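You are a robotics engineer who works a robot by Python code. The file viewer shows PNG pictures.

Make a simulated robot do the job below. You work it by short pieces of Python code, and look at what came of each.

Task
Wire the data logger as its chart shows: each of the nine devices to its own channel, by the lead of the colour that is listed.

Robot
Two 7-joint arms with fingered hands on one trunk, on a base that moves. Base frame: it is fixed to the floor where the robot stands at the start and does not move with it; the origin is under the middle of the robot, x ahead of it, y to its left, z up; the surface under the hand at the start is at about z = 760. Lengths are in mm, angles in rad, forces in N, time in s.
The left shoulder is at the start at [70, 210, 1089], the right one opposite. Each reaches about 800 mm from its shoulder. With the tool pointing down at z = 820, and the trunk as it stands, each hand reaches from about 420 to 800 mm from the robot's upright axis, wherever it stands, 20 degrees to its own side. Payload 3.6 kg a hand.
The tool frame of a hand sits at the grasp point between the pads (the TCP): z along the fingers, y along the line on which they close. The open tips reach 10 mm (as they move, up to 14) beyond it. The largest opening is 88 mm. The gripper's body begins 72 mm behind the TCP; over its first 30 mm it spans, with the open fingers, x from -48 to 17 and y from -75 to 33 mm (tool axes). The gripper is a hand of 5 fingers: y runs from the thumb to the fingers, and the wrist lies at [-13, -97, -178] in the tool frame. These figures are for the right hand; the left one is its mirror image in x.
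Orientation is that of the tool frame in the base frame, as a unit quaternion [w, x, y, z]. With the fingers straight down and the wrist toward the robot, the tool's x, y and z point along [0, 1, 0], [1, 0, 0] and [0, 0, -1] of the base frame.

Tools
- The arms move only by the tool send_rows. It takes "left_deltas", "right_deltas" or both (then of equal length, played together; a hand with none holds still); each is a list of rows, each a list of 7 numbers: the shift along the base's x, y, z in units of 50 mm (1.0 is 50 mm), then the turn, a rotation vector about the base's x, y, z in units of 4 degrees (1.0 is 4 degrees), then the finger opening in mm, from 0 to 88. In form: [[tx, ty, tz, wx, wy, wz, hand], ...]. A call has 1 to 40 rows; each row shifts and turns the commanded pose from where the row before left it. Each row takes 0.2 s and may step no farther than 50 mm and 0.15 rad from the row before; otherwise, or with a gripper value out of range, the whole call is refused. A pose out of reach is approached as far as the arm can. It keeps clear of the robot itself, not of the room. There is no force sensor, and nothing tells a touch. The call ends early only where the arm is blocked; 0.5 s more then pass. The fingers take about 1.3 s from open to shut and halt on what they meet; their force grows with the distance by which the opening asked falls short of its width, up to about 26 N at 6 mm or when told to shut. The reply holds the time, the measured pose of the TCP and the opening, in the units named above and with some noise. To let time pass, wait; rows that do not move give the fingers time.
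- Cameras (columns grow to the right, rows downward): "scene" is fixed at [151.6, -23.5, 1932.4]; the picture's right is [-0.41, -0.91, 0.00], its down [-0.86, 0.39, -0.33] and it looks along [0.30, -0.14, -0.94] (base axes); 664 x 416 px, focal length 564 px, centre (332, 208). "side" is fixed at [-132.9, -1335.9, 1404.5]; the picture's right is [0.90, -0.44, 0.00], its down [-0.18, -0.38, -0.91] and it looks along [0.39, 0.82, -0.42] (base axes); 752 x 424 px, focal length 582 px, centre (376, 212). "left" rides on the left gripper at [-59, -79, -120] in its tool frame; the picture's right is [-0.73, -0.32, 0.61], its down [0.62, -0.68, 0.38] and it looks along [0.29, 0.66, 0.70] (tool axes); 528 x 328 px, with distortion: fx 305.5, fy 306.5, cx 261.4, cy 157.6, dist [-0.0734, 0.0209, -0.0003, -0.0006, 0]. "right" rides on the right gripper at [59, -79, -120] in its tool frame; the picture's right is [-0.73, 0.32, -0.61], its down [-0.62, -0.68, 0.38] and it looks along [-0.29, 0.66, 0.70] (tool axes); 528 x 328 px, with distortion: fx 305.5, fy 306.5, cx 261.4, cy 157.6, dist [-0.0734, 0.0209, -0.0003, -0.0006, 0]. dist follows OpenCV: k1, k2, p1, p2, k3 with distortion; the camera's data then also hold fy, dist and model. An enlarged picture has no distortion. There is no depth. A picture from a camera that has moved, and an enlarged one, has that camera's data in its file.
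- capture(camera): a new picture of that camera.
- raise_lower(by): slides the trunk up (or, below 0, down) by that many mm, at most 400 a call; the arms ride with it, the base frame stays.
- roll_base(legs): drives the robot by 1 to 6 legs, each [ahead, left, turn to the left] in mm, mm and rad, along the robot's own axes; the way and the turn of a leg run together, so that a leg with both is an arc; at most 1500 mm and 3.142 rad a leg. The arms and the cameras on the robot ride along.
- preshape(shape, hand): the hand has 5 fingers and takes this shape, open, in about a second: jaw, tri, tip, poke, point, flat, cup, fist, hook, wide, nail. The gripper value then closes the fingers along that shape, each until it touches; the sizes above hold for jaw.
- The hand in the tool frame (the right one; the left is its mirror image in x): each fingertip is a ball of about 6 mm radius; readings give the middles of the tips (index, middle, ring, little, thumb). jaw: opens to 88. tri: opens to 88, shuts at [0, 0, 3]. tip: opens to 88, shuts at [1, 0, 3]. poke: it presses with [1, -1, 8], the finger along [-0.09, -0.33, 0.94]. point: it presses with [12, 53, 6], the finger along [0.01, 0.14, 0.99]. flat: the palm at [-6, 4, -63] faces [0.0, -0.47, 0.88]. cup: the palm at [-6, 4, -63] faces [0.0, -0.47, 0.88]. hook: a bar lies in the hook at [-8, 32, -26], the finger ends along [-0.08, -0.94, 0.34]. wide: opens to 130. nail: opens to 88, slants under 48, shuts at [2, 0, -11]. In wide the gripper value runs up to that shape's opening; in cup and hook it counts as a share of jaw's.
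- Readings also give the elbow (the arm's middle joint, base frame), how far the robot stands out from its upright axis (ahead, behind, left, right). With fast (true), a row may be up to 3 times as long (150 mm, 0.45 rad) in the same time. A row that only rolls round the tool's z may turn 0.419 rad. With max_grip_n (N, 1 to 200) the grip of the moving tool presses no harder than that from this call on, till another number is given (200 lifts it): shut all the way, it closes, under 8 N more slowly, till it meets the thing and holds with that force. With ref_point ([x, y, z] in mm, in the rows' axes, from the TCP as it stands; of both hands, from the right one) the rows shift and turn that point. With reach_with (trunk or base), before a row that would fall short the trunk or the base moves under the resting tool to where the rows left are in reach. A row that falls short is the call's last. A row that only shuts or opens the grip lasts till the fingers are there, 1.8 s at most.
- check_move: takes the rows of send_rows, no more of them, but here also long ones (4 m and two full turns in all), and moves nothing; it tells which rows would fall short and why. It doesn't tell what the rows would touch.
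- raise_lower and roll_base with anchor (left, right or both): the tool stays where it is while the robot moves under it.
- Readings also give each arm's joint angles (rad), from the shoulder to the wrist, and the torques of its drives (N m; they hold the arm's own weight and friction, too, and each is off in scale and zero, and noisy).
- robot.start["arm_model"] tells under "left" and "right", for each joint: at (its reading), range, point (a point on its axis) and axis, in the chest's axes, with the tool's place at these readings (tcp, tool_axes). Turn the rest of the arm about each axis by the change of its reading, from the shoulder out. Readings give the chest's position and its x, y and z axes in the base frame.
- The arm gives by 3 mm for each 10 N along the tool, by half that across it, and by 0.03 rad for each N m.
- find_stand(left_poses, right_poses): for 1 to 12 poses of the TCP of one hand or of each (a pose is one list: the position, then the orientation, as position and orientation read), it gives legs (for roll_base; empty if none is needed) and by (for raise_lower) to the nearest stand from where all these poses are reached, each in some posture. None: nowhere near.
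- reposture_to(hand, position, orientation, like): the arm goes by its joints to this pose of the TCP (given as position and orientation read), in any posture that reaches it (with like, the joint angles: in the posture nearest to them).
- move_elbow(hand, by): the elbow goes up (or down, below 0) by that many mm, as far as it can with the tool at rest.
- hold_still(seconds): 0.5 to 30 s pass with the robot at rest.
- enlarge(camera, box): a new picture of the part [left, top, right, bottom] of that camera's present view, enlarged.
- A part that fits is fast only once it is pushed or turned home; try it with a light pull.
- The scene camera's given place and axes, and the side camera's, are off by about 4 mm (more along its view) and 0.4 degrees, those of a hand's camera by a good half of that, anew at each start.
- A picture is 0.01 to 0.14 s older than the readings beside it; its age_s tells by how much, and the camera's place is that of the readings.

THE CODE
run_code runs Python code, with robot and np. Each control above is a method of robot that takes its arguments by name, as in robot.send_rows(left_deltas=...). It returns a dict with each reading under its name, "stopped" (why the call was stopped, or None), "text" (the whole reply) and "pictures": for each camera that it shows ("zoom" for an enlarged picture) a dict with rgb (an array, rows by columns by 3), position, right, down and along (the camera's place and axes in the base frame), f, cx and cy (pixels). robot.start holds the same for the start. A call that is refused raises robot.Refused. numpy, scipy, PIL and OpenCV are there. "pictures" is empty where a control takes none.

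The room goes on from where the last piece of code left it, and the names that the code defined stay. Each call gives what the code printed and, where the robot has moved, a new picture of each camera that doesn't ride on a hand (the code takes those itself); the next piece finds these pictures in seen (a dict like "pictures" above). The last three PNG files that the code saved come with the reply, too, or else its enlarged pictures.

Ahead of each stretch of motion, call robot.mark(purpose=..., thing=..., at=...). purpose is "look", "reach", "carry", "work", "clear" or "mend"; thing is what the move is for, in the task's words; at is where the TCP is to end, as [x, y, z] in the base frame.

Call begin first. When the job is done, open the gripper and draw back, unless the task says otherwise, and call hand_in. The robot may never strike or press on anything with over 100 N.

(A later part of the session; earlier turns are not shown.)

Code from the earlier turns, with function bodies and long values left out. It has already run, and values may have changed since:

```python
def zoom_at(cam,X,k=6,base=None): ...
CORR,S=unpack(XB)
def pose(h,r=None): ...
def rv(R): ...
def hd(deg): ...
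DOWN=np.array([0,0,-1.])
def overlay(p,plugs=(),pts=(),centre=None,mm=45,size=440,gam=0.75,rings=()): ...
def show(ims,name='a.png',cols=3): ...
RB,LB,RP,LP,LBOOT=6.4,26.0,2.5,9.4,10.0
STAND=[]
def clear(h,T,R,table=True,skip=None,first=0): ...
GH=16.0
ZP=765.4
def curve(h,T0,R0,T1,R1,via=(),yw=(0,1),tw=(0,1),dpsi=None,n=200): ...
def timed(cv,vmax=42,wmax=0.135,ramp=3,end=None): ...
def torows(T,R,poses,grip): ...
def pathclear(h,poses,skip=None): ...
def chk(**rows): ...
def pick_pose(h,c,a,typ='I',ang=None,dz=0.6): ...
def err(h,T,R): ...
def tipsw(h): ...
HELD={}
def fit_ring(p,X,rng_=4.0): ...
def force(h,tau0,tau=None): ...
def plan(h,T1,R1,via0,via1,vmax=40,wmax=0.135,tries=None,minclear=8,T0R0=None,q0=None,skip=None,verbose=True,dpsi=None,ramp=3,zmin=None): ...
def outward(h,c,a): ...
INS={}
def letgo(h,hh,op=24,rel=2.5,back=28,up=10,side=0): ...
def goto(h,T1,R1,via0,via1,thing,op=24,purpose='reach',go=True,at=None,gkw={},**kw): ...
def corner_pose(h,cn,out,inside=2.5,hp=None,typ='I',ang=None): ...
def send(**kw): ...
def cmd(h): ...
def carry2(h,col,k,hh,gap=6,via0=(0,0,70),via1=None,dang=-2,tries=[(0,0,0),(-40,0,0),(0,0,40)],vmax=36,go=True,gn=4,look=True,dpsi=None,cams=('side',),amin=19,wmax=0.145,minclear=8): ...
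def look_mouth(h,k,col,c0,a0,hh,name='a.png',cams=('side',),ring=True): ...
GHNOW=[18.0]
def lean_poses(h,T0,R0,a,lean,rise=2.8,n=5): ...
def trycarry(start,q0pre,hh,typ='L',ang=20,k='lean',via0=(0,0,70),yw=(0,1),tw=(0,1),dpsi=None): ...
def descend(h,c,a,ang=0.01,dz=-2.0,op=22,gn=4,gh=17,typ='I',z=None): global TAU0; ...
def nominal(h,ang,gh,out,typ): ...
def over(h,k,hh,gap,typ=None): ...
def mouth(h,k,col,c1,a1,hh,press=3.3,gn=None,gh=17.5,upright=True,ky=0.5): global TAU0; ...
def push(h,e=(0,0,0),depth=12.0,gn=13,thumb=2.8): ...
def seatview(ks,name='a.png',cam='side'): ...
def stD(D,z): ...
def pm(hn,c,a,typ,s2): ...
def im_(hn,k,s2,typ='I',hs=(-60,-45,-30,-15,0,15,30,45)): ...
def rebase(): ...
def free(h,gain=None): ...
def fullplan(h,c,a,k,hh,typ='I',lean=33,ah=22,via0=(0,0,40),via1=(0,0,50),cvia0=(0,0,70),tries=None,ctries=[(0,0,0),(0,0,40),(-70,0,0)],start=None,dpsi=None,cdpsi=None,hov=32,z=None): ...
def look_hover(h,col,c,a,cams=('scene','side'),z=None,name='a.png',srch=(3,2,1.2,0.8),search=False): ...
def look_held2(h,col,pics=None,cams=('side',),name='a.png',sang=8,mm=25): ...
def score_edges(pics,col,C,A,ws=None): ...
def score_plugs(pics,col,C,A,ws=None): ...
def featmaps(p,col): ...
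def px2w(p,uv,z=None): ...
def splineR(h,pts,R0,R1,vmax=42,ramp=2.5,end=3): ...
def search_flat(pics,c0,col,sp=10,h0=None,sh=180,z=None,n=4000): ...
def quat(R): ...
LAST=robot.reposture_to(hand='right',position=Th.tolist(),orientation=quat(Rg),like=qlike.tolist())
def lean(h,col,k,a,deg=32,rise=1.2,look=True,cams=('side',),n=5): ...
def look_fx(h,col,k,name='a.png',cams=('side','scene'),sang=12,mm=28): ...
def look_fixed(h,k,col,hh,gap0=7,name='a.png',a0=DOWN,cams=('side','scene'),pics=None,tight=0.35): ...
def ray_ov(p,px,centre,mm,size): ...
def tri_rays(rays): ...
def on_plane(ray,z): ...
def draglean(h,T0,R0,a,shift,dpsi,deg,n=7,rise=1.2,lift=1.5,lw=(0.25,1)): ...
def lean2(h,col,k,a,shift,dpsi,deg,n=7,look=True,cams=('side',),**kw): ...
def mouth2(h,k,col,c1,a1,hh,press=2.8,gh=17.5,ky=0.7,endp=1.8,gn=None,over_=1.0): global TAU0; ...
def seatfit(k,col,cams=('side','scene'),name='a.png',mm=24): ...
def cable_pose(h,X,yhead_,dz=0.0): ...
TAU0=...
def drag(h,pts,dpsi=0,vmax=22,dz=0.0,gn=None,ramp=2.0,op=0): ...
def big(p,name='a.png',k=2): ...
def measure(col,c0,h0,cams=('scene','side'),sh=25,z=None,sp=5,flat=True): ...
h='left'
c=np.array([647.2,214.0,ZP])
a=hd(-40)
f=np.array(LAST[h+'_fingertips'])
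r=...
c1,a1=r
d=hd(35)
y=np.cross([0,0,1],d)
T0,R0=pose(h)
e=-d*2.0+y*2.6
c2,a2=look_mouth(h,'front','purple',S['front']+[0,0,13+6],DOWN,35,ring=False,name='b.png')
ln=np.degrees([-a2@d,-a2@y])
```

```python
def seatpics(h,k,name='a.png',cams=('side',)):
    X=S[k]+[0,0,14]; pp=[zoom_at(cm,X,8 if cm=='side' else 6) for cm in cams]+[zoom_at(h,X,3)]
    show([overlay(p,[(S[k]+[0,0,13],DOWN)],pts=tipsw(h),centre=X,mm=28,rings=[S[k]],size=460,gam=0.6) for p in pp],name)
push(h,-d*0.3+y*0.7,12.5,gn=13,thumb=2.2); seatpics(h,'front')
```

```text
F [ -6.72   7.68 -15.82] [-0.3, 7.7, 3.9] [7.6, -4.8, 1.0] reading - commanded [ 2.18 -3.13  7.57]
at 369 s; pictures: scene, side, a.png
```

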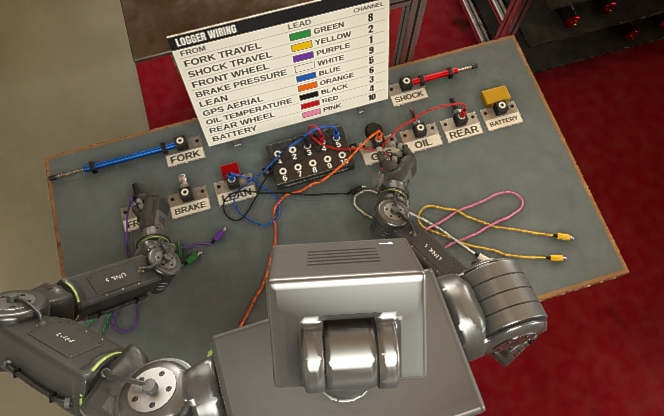

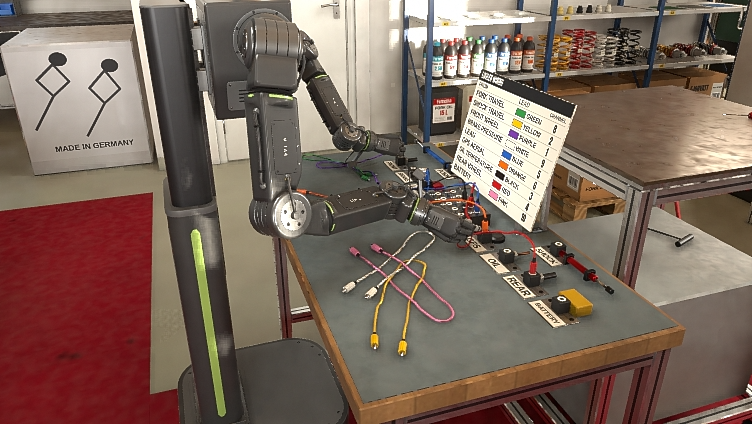

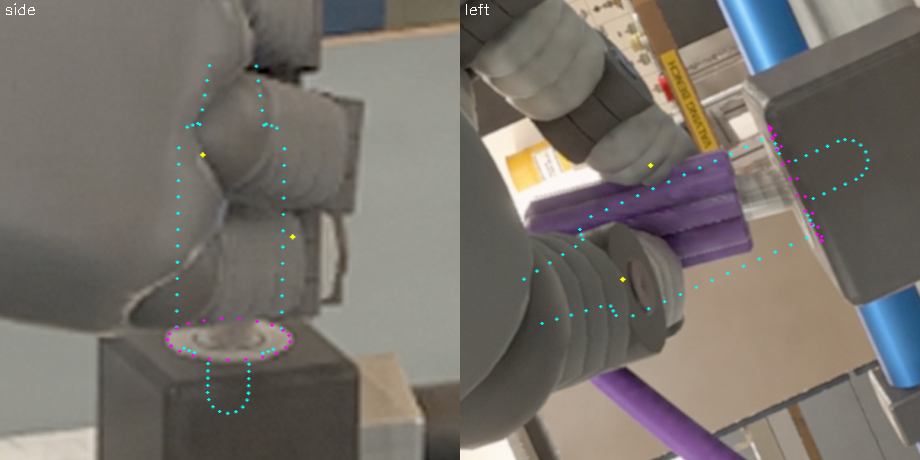

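```python
X=S['front']+[0,0,16]; pp=[zoom_at(h,X,2.5),zoom_at('side',X,8),zoom_at('scene',X,6)]
rr=fit_ring(pp[0],S['front'],3.5); print(rr,pp[0].get('dpos'))
show([overlay(p,[(S['front']+[0,0,19],DOWN)],pts=tipsw(h),centre=X,mm=38,rings=[S['front']],size=460,gam=0.6) for p in pp])
print(pose(h)[0],cmd(h)[0],np.degrees(rv(pose(h)[1]@cmd(h)[1].T)),np.round(tipsw(h)-S['front'],1))
```

```text
(array([-1.24,  0.4 ]), 0.66) [ 0.01  0.14 -1.3 ]
[693.8 190.  804.8] [691.62 193.13 797.23] [ 0.14 -0.45 -0.03] [[ 3.7 -8.9 15.4]
 [-3.1  1.7 23.6]]
at 369 s; pictures: a.png
```

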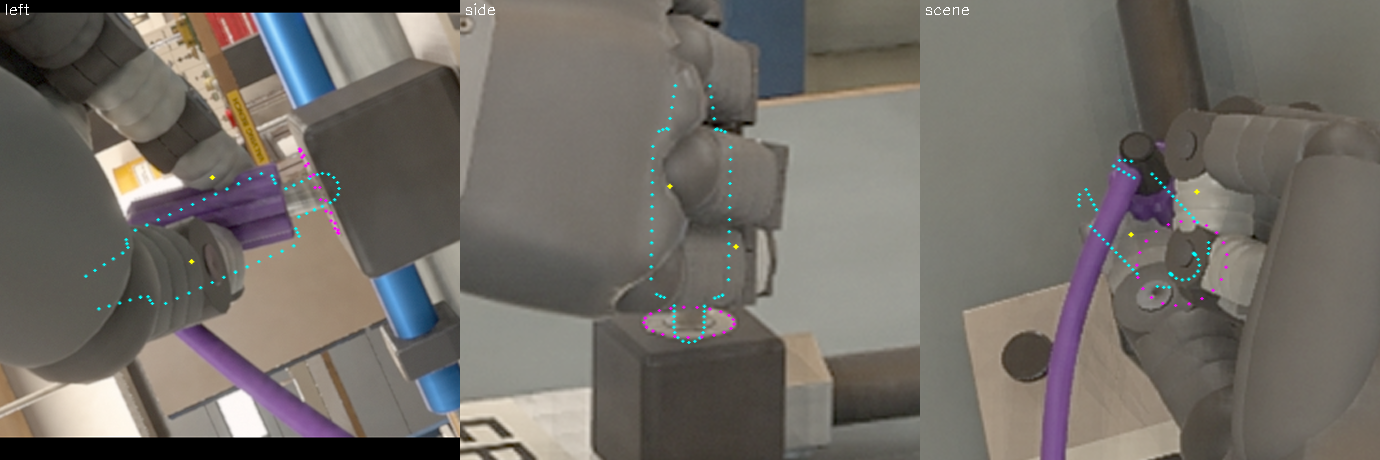

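```python
robot.mark(purpose='mend',thing='purple plug in FRONT: straighten it',at=(S['front']+[0,0,18]).round(0).tolist())
T0,R0=cmd(h); e=d*0.8
send(left_deltas=torows(T0,R0,[(T0+e*0.5+[0,0,3.0],R0),(T0+e+[0,0,5.0],R0)],0),max_grip_n=3.5)
print(pose(h)[0]-cmd(h)[0],force(h,TAU0),LAST[h+'_fingertips'][0],LAST[h+'_fingertips'][4],np.round(tipsw(h)-S['front'],1))
X=S['front']+[0,0,16]; pp=[zoom_at(h,X,2.5),zoom_at('side',X,8),zoom_at('scene',X,6)]
show([overlay(p,[(S['front']+[0,0,19],DOWN)],pts=tipsw(h),centre=X,mm=38,rings=[S['front']],size=460,gam=0.6) for p in pp])
```

```text
[ 0.93 -2.28  2.17] [-3.23  3.1  -5.16] [-1.1, 8.1, 4.9] [3.8, -7.9, 1.7] [[ 3.8 -7.6 13.8]
 [-6.1  5.  19.4]]
at 370 s; pictures: scene, side, a.png
```

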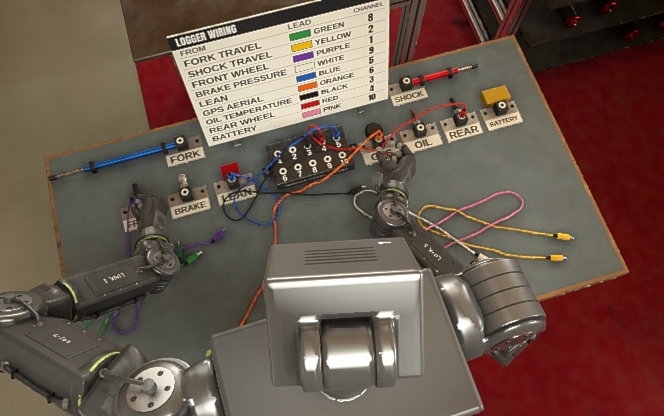

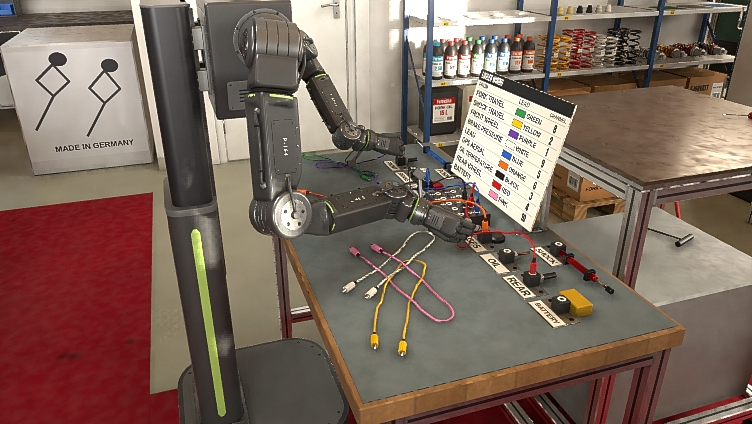

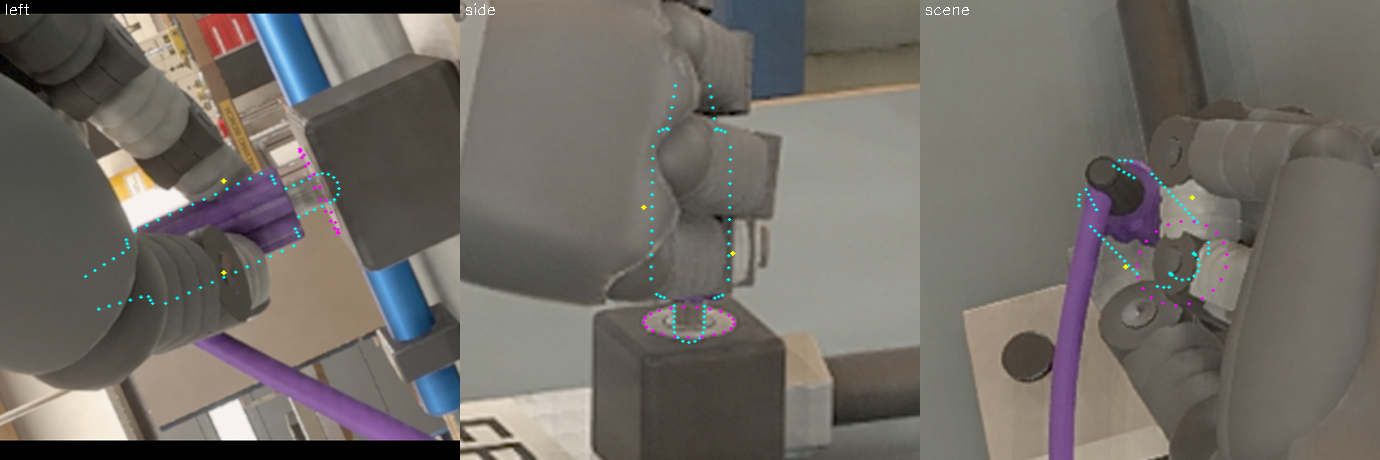

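```python
robot.mark(purpose='work',thing='purple plug into FRONT',at=(S['front']+[0,0,12]).round(0).tolist())
T0,R0=cmd(h); ds=[y*1.0+[0,0,-1.0],y*2.0+[0,0,-5.0],y*2.5+[0,0,-8.5]]
send(left_deltas=torows(T0,R0,[(T0+x,R0) for x in ds],0),max_grip_n=12)
print(pose(h)[0]-cmd(h)[0],force(h,TAU0),LAST[h+'_fingertips'][0],LAST[h+'_fingertips'][4],np.round(tipsw(h)-S['front'],1))
seatpics(h,'front',cams=('side','scene'))
```

```text
[ 2.16 -3.63  4.87] [ -5.43   5.54 -11.02] [-1.1, 8.1, 4.9] [4.7, -6.4, 1.9] [[ 3.6 -7.   8. ]
 [-5.   4.8 14.4]]
at 371 s; pictures: scene, side, a.png
```

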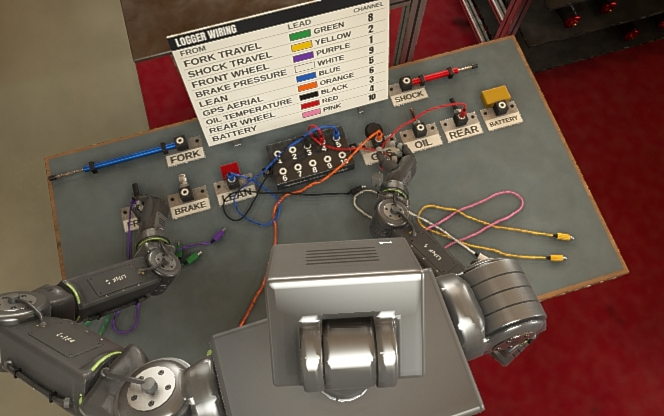

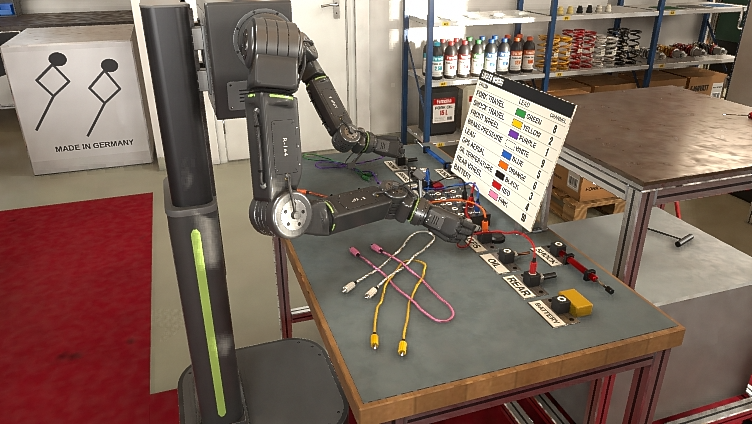

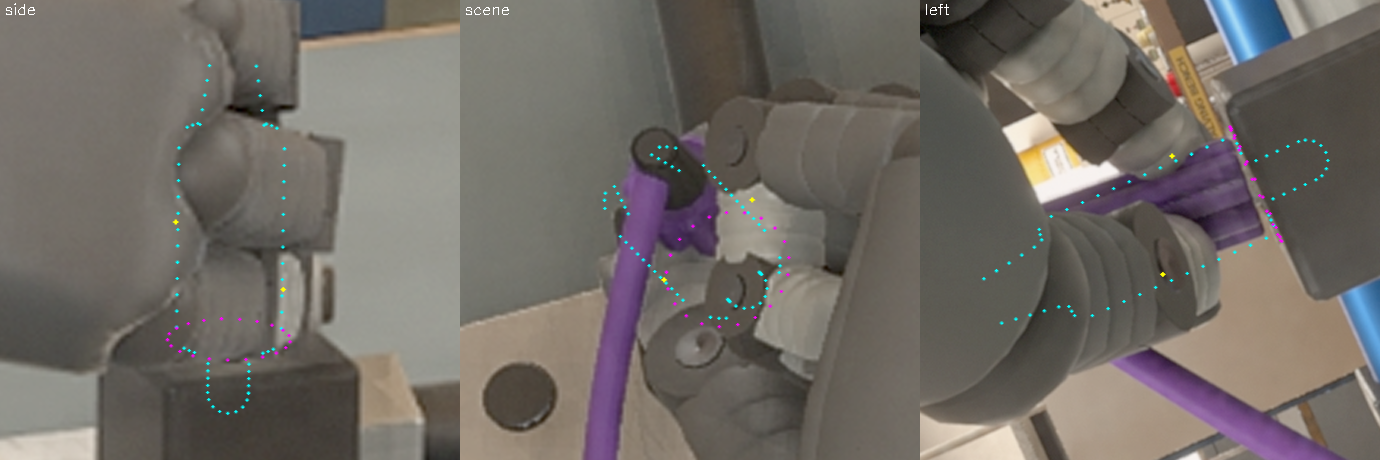

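```python
letgo(h,35,op=22,rel=5.5,back=32,up=16); free(h); STAND.append('front'); seatfit('front','purple',('side','scene','left'))
big(zoom_at('scene',[540,80,770],2.6),'b.png')
```

```text
reading - commanded [-1.33 -0.88  0.37] [ 0.18  0.17 -0.17]
front [24, 25, 27] face-socket [-0.08 -0.12  0.53] top leans [-2.7  0.8]
at 373 s; pictures: scene, side, a.png, b.png
```

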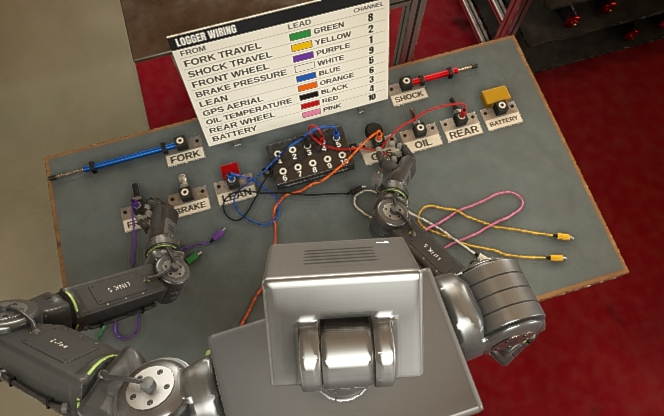

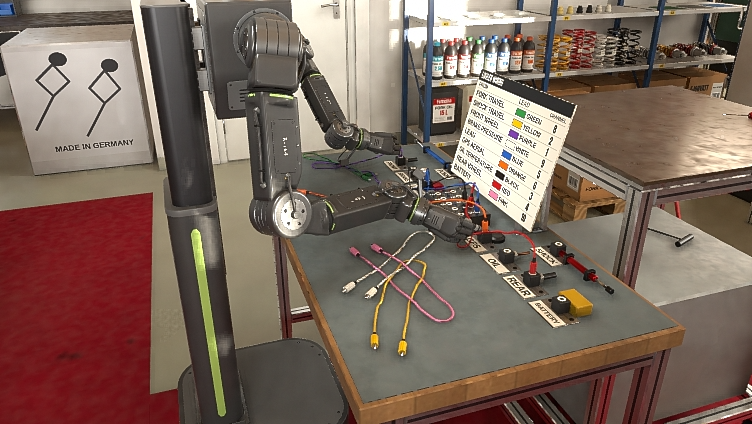

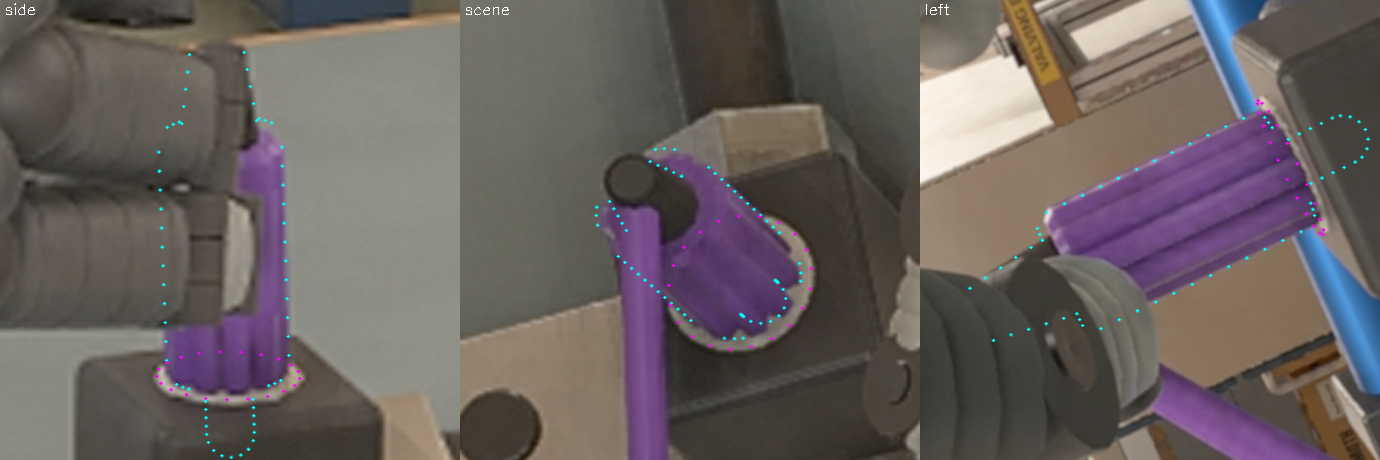

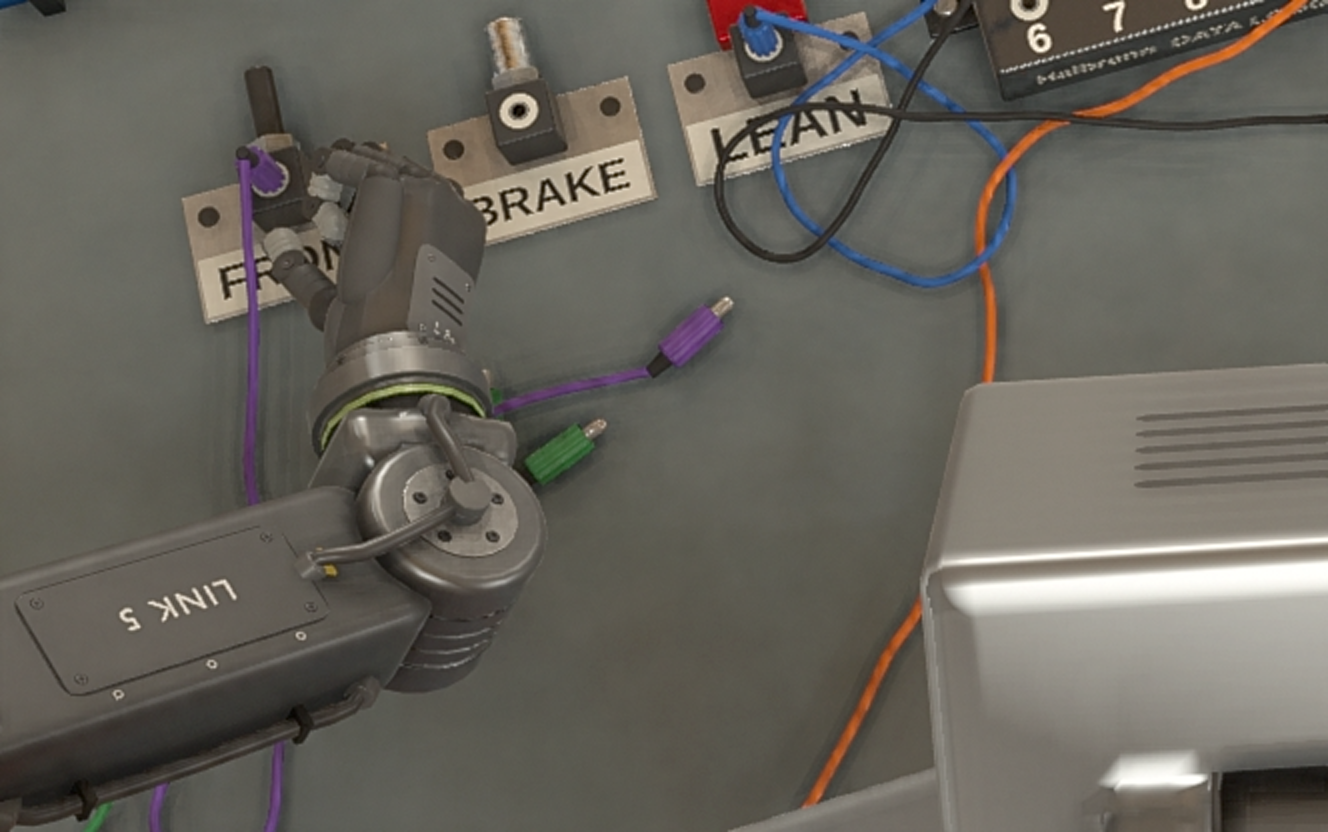

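```python
h='right'; X=np.array([555,-255,ZP]); pp=[zoom_at('scene',X,6),zoom_at('side',X,8)]
cb,ab=search_flat(pp,X,'black',sp=4,h0=-105,sh=15)
show([overlay(p,[(cb,ab)],mm=55,size=600,gam=0.6) for p in pp])
r=fullplan(h,cb,ab,'oil',3,'L',lean=25,ah=20,via0=(-20,0,50),via1=(-10,0,45))
Tg,Rg=pick_pose(h,cb,ab,'L',0.01,dz=-1.5); print(clear(h,Tg,Rg,table=False),[clear(h,*p,table=False)[0] for p in draglean(h,Tg,Rg,ab,(-6,-15),10,27,n=6)])
```

```text
black [ 544.23 -257.32  766.39] -88.6 [43, 19]
right rows 17 dp (0.33, 2.12) clear (33.6, 'plug gps', 0, 0) (0, 0, 0) (0, 1)
pick q [   0.04    0.59   -0.6     1.94    0.14   -1.07    0.64  195.38 -418.18  961.14    0.34] lean q [  -0.17   -0.05   -0.27    1.89   -0.55   -1.12    0.02  155.99 -230.18  917.1     0.29]
right rows 19 dp (0.1, 4.76) clear (24.8, 'logger', 3, 0) (0, 0, 0) (0, 1)
end clear (9.2, 'dev', 7) 23 every row is in reach
(14.2, 'logger', 4) [15.2, 17.1, 19.5, 22.1, 24.0, 24.7]
at 373 s; pictures: scene, side, a.png
```

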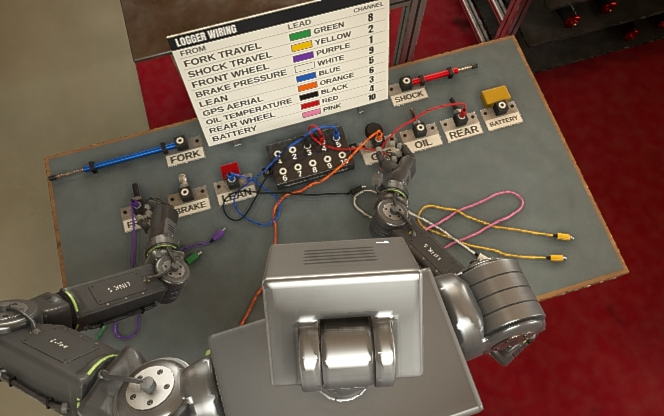

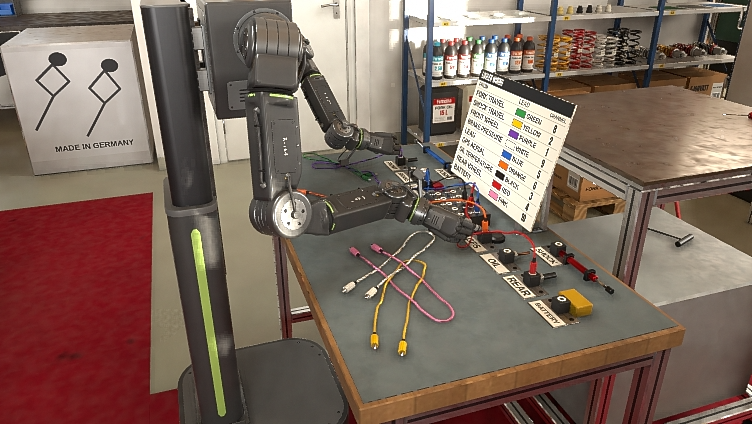

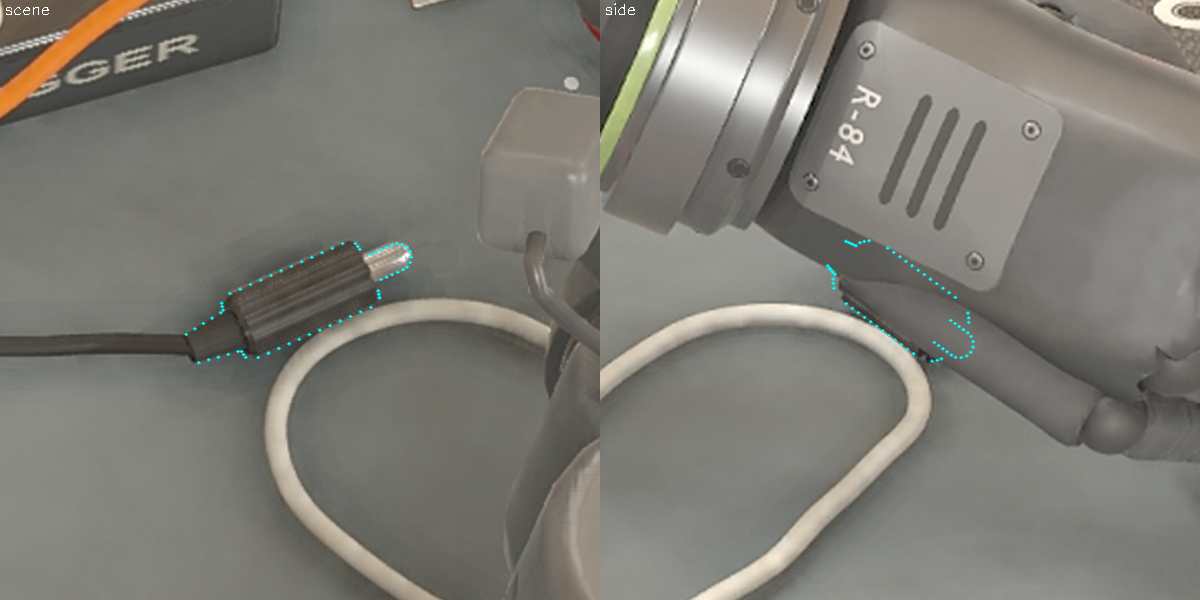

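```python
Tg,Rg=pick_pose(h,np.r_[cb[:2],ZP],ab,'L',0.01); Th=Tg-ab*24+[2,0,30]
ok=goto(h,Th,Rg,(-25,0,50),(-10,0,40),'black plug (for OIL TEMPERATURE)',op=19,at=Tg,T0R0=cmd(h),wmax=0.145)
if ok:
    free(h); ch,ah,cw,aw=look_hover(h,'black',cb,ab,cams=('side','scene'),srch=(2,1.2,0.8))
```

```text
right rows 17 dp (0.29, 2.23) clear (35.0, 'plug gps', 0, 0) (0, 0, 0) (0, 1)
every row is in reach
right t=377.5 pos err [ 0.4  -2.96  3.68] rot err deg [0.01 0.   0.1 ] open 15.7 q [ 0.37  0.78 -1.02  2.04  0.17 -1.15  1.01] m=0.26 chest z 1228.5
reading - commanded [ 1.21 -0.99  0.2 ] [-0.06  0.01  0.05]
hand [ 544.64 -256.46  766.49] -88.7 [17] moved [0.41 0.86 0.1 ]
fixed [ 543.22 -259.71  766.78] -92.1 [35, 0]
at 377 s; pictures: scene, side, a.png
```

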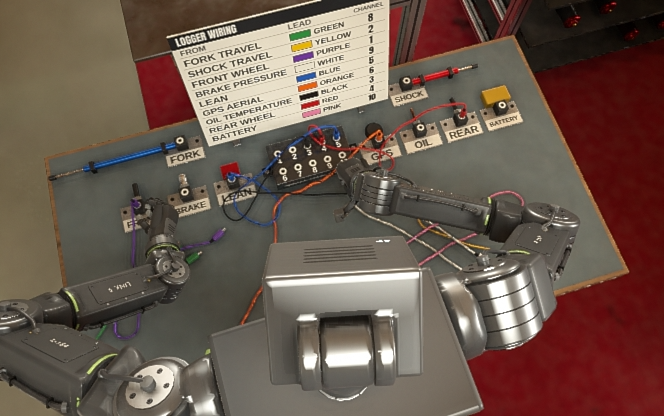

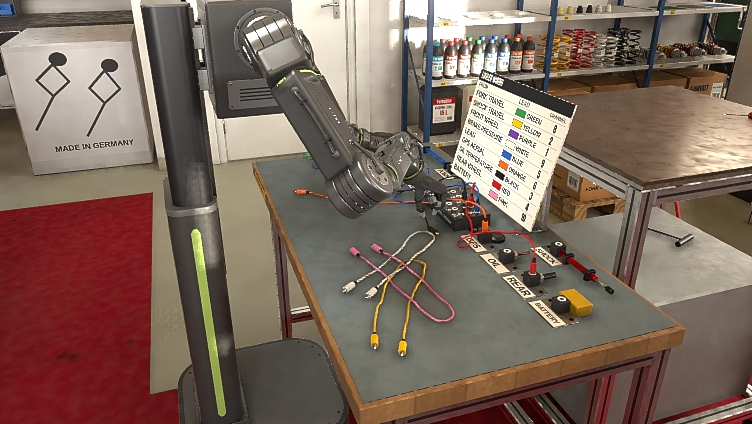

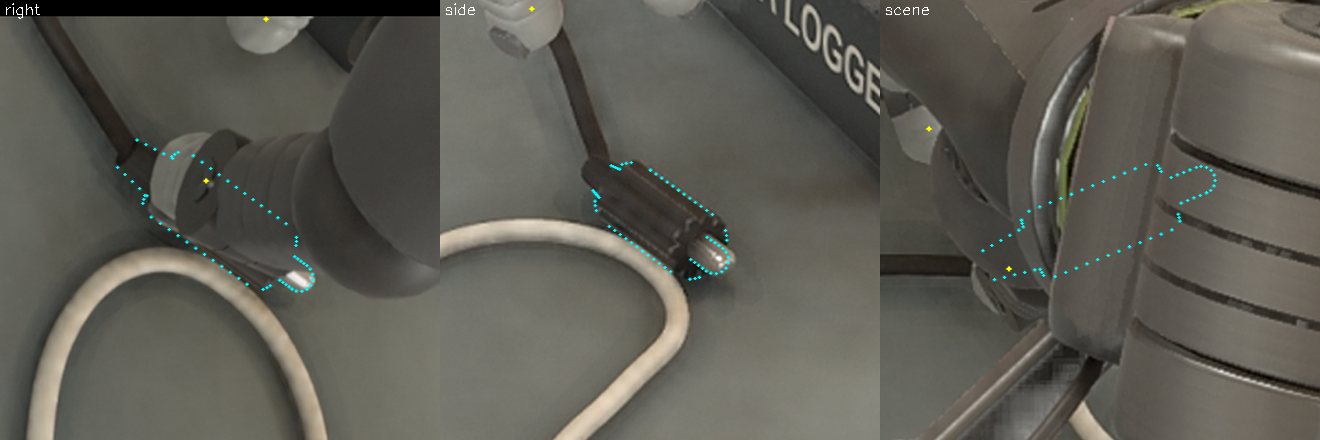

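```python
def goto(h,T1,R1,via0,via1,thing,op=24,purpose='reach',go=True,at=None,gkw={},**kw):
    kw.setdefault('T0R0',cmd(h)); ps=plan(h,T1,R1,np.array(via0,float),np.array(via1,float),**kw)
    if ps is None: return None
    rows=torows(*kw['T0R0'],ps,op); s=chk(**{h+'_deltas':rows}); print(s)
    if go and s.endswith('every row is in reach'):
        robot.mark(purpose=purpose,thing=thing,at=np.round(T1 if at is None else at).tolist()); send(**{h+'_deltas':rows},**gkw); err(h,T1,R1); return True
    return False
cb=np.array([544.3,-257.0,ZP]); ab=hd(-88.6)
Tg,Rg=pick_pose(h,cb,ab,'L',0.01,dz=-0.3); Tg=Tg-ab*(18-GH); T0,R0=cmd(h)
P=[Tg-ab*22+[2,0,20],Tg-ab*22+[2,0,7],Tg-ab*20+[2,0,0.8],Tg-ab*13+[1.6,0,0],Tg-ab*5+[0.6,0,0],Tg+[-0.8,0,0]]
rows=torows(T0,R0,[(p,Rg) for p in P],19); s=chk(right_deltas=rows); print(s)
TAU0=LAST[h+'_joint torques']; send(right_deltas=rows); err(h,P[-1],Rg); print(force(h,TAU0))
X=cb; pp=[zoom_at(h,X,2.5),zoom_at('side',X,8)]
show([overlay(p,[(cb,ab)],pts=tipsw(h),mm=35,size=520,gam=0.6) for p in pp])
```

```text
every row is in reach
right t=379.2 pos err [-0.29  0.81  1.51] rot err deg [0.17 0.   0.06] open 17.1 q [ 0.34  0.8  -1.03  1.94  0.14 -1.02  1.03] m=0.39 chest z 1227.6
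[-1.32 -2.48 -3.54]
at 379 s; pictures: scene, side, a.png
```

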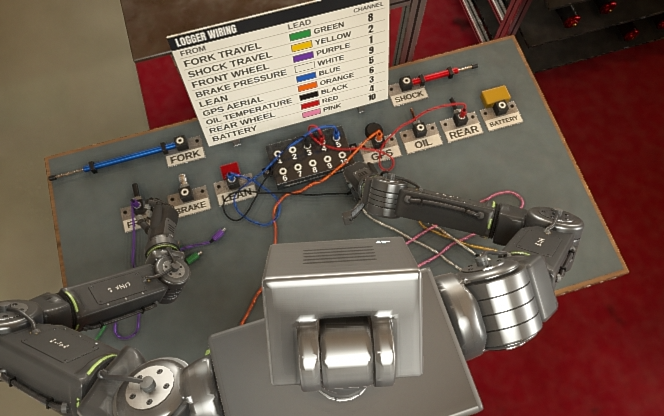

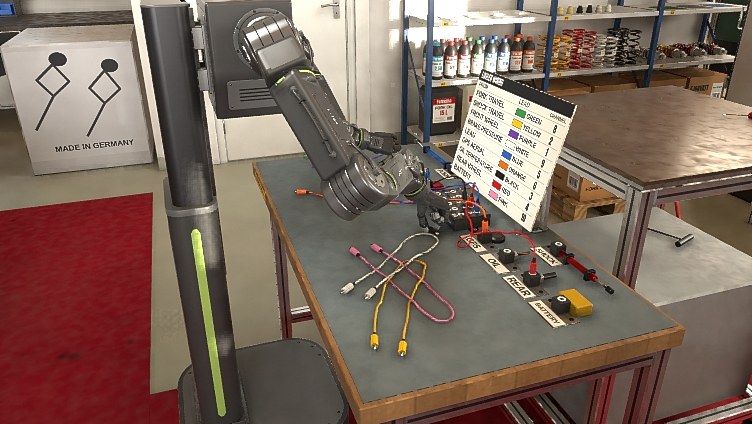

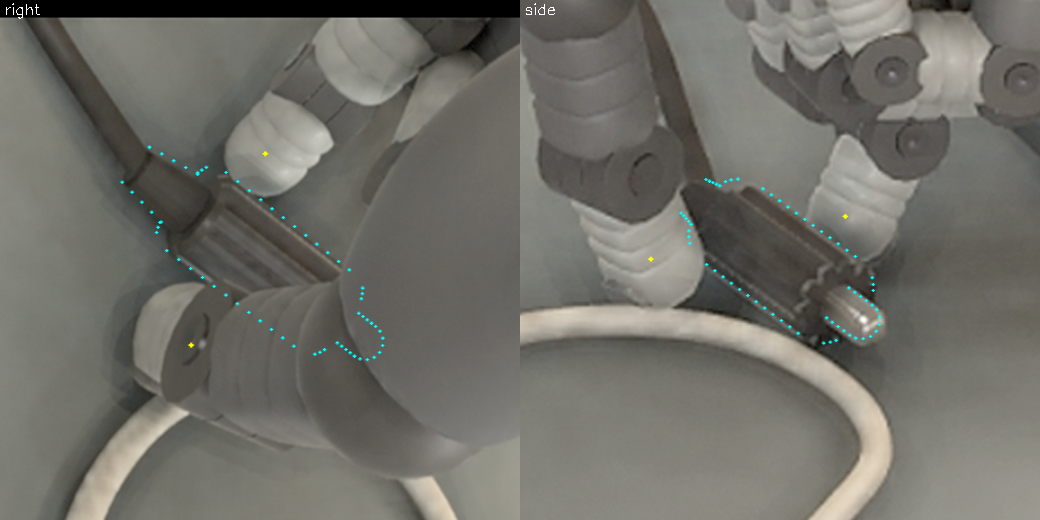

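```python
T0,R0=cmd(h); T1=T0+ab*1.6+[0.6,0,-1.2]; TAU0=LAST[h+'_joint torques']
send(right_deltas=torows(T0,R0,[(T1,R0)],19)+[[0,0,0,0,0,0,0]],max_grip_n=4)
T,R=pose(h); HELD[h]=(R.T@(cb+ab*1.0-T),R.T@ab); print(LAST[h+'_fingertips'][0],LAST[h+'_fingertips'][4])
r=lean(h,'black','oil',ab,27,n=4)
nominal(h,21,18,0.6,'L')
ps=carry2(h,'black','oil',3,gap=7,via0=(0,-50,70),via1=(-55,-95,30),dang=0,amin=17,gn=4,look=False,minclear=4,vmax=38,go=False)
```

```text
[0.4, 12.3, 4.0] [0.1, -9.7, 3.1]
right t=381.8 pos err [1.11 2.61 0.86] rot err deg [ 0.27  0.19 -0.28] open 4.4 q [ 0.15  0.46 -0.85  1.87 -0.34 -1.41  0.64] m=0.01 chest z 1227.5
F [-3.48  3.27  4.9 ] [0.4, 10.5, 4.3] [-1.0, -9.7, 2.2]
in hand: outward -0.4, pinch above front 22.2, angle 34.0, tips apart 20.4, reading error [-0.09  0.13  0.09]
[ 25.6 -10.   18.9  -0.6  -0.6] [17] pitch -7.3
right rows 20 dp (0.21, 3.89) clear (22.3, 'logger', 3, 0) (0, 0, 0) (0.15, 1)
right hand would fall short: row 19 (row 19: the arm would meet the robot's body; short by 10.0 mm and 0.035 rad; another posture of the arm reaches the last pose; with reach_with the robot looks for a place from which the rows are in reach) end clear (11.9, 'dev', 7)
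[[ 544. -259.  778.]
 [ 544. -278.  795.]
 [ 545. -304.  810.]
 [ 546. -324.  819.]
 [ 547. -342.  825.]
 [ 548. -358.  830.]
 [ 549. -373.  833.]
 [ 551. -387.  836.]
 [ 552. -400.  838.]
 [ 554. -413.  840.]
 [ 556. -426.  841.]
 [ 558. -437.  842.]
 [ 561. -449.  843.]
 [ 564. -459.  843.]
 [ 567. -468.  843.]
 [ 572. -476.  842.]
 [ 579. -481.  839.]
 [ 593. -477.  834.]
 [ 608. -459.  826.]
 [ 613. -450.  824.]]
at 382 s; pictures: scene, side, a.png
```

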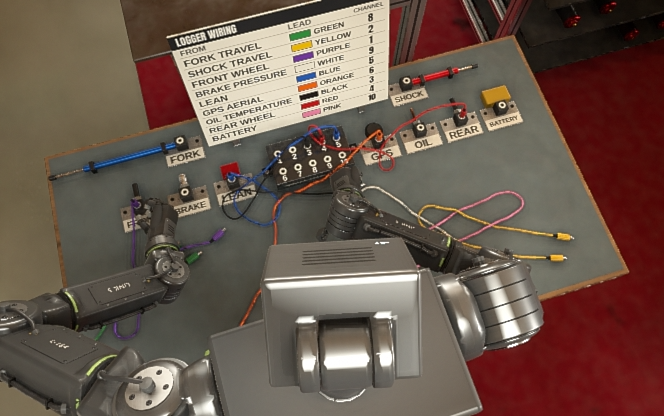

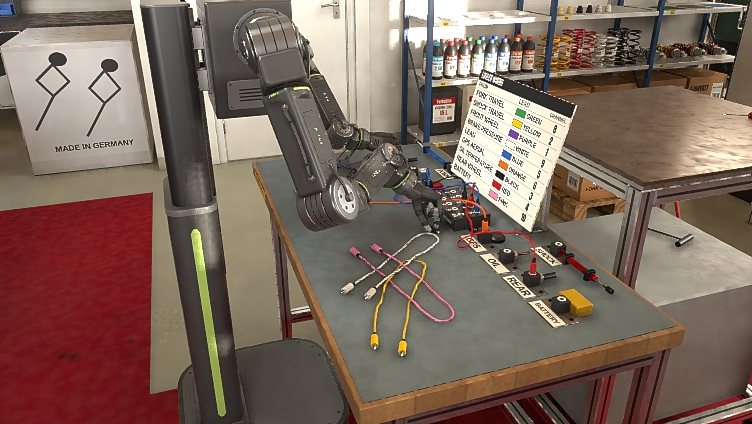

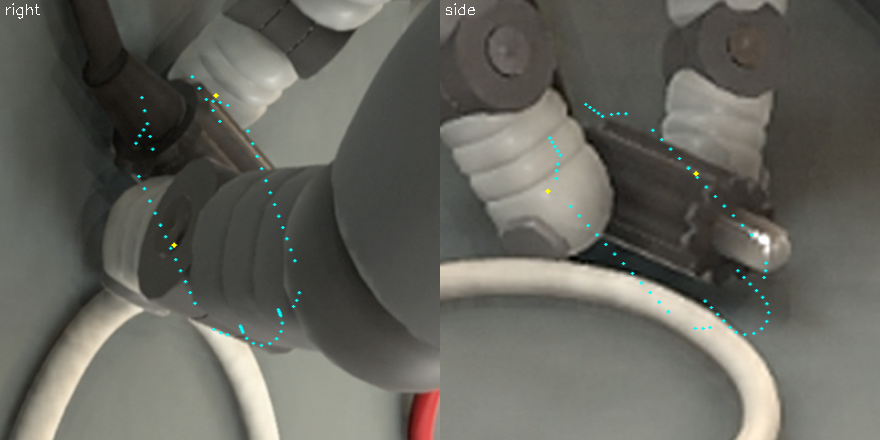

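```python
nominal(h,19,18,0.6,'L'); done=False
for hh in (10,16,22):
    Tv,Rv=over(h,'oil',hh,7); T0,R0=cmd(h)
    ps=timed(curve(h,T0,R0,Tv,Rv,via=[T0+[0,-50,70],Tv+[-55,-90,30]],yw=(0.15,1)),vmax=38,wmax=0.145,ramp=2.5)
    rows=torows(T0,R0,ps,0); s=chk(right_deltas=rows+[[0,0,-0.4,0,0,0,0]]); print(hh,len(rows),s[:150])
    if s.endswith('every row is in reach'):
        send(right_deltas=rows,max_grip_n=4); err(h,Tv,Rv); free(h); done=True; break
if done:
    print(pathclear(h,ps[2:])); c1,a1=look_fx(h,'black','oil',sang=16)
```

```text
10 19 every row is in reach
right t=386.2 pos err [0.81 0.47 0.38] rot err deg [ 0.01 -0.05 -0.13] open 1.5 q [-0.1  -0.09  0.41  1.63  0.1  -0.18  1.23] m=0.31 chest z 1227.8
reading - commanded [0.81 0.47 0.38] [ 0.01 -0.05 -0.13]
(22.7, 'dev', 25, 16)
plug outward of tips 4.8, pinch above front 18.6, tips apart 19.9
search [54.7 -7.7 18.4  4.7 -1.5] [16, 11, 12] tip - socket [19.16  8.59 15.39] tilt 36.3 [ 0.55  0.21 -0.81] skew -6.6
at 386 s; pictures: scene, side, a.png
```

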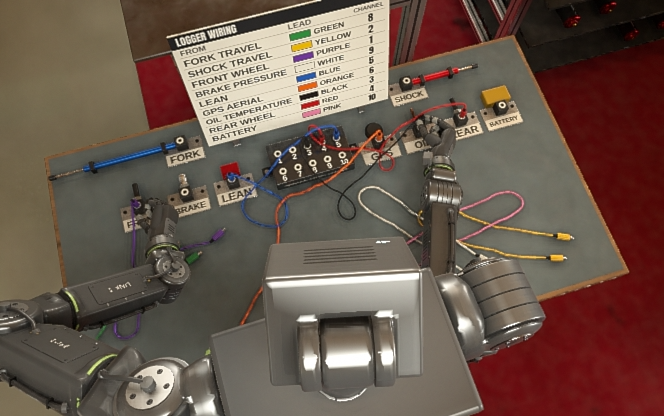

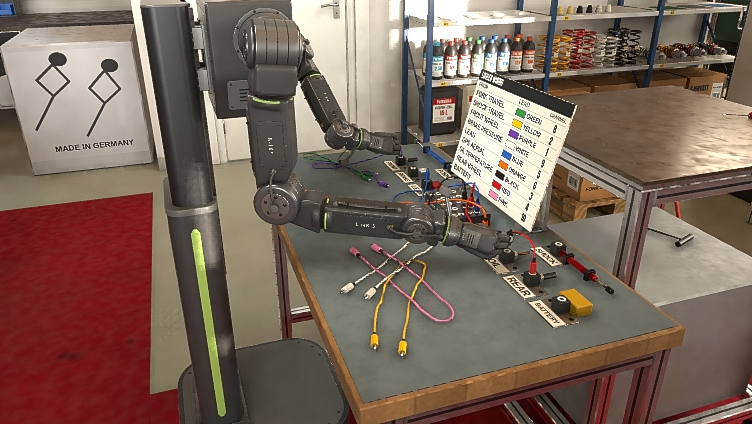

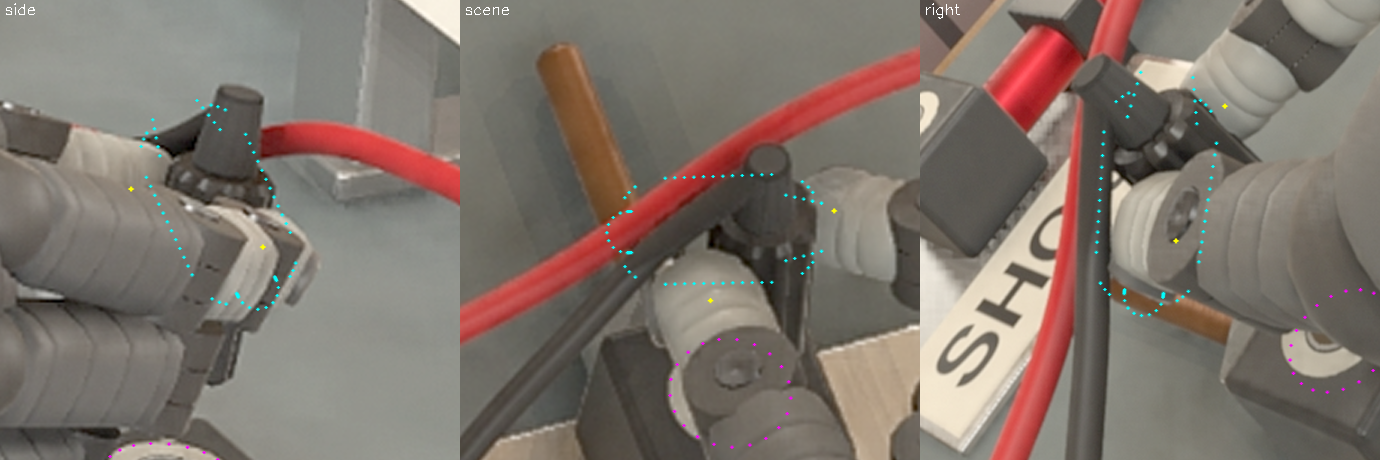

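```python
pics=INS['pics']; cen=c1+a1*6
Bt,e1=tri_rays([ray_ov(pics[0],(241,92),cen,28,460),ray_ov(pics[1],(308,157),cen,28,460),ray_ov(pics[2],(168,73),cen,28,460)])
Br,e2=tri_rays([ray_ov(pics[0],(221,174),cen,28,460),ray_ov(pics[1],(305,222),cen,28,460),ray_ov(pics[2],(235,135),cen,28,460)])
m=np.mean(tipsw(h),0); print(Bt-S['oil'],e1,Br-S['oil'],e2,(Br-Bt)/np.linalg.norm(Br-Bt),np.linalg.norm(Br-Bt),m-S['oil'])
# axis through the boot top so that the body's right edge meets the front corner seen from the side
from scipy.optimize import least_squares
o,v=ray_ov(pics[0],(229,383),cen,28,460); o2,v2=ray_ov(pics[1],(343,335),cen,28,460)
def res(x):
    a=np.array([x[0],x[1],-1.]); a/=np.linalg.norm(a); n=np.cross(v,a); n/=np.linalg.norm(n); n2=np.cross(v2,a); n2/=np.linalg.norm(n2)
    return [(abs((Bt-o)@n)-6.4)/0.3,(abs((Bt-o2)@n2)-6.4)/0.4,*((Bt+a*10-Br)/1.5)]
x=least_squares(res,[-0.2,-0.1]).x; a1=np.array([x[0],x[1],-1.]); a1/=np.linalg.norm(a1); c1=Bt+a1*23
print(a1,'tip',c1+a1*(LB/2+LP)-S['oil']); outward(h,c1,a1)
show([overlay(p,[(c1,a1)],pts=tipsw(h),mm=30,centre=c1+a1*2,rings=[S['oil']],size=460,gam=0.5) for p in pics])
```

```text
[ 5.63  0.31 51.22] [0.64, 0.39, 0.86] [ 3.13  0.16 40.38] [0.39, 0.87, 0.75] [-0.22 -0.01 -0.97] 11.126292011645928 [ 0.74  0.25 35.14]
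[-0.16 -0.01 -0.99] tip [-1.65 -0.2   6.41]
plug outward of tips 2.2, pinch above front 19.3, tips apart 19.9
at 386 s; pictures: a.png
```

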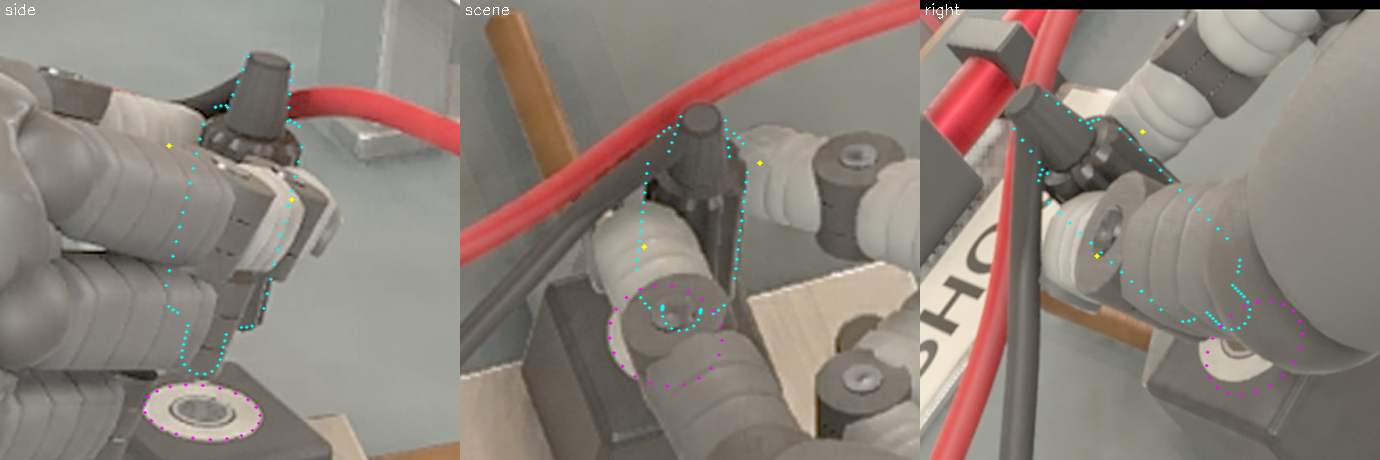

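```python
mouth2(h,'oil','black',c1+[0.3,0,0],a1,10,press=3.4,gh=19)
X=S['oil']+[0,0,18]; pp=[zoom_at('side',X,8),zoom_at('scene',X,6),zoom_at(h,X,3)]
show([overlay(p,[(S['oil']+[0,0,19.3],DOWN)],pts=tipsw(h),centre=X,mm=30,rings=[S['oil']],size=460,gam=0.5) for p in pp]); print(np.round(tipsw(h)-S['oil'],1),pose(h)[0]-cmd(h)[0])
```

```text
moved [ -3.18  -0.25 -11.24] F [-3.7   0.8  -2.23] [0.0, 10.8, 5.1] [0.3, -8.2, 3.0]
[[  1.3 -10.5  24.6]
 [ -3.9   7.9  25.5]] [ 1.19 -0.3   1.63]
at 388 s; pictures: scene, side, a.png
```

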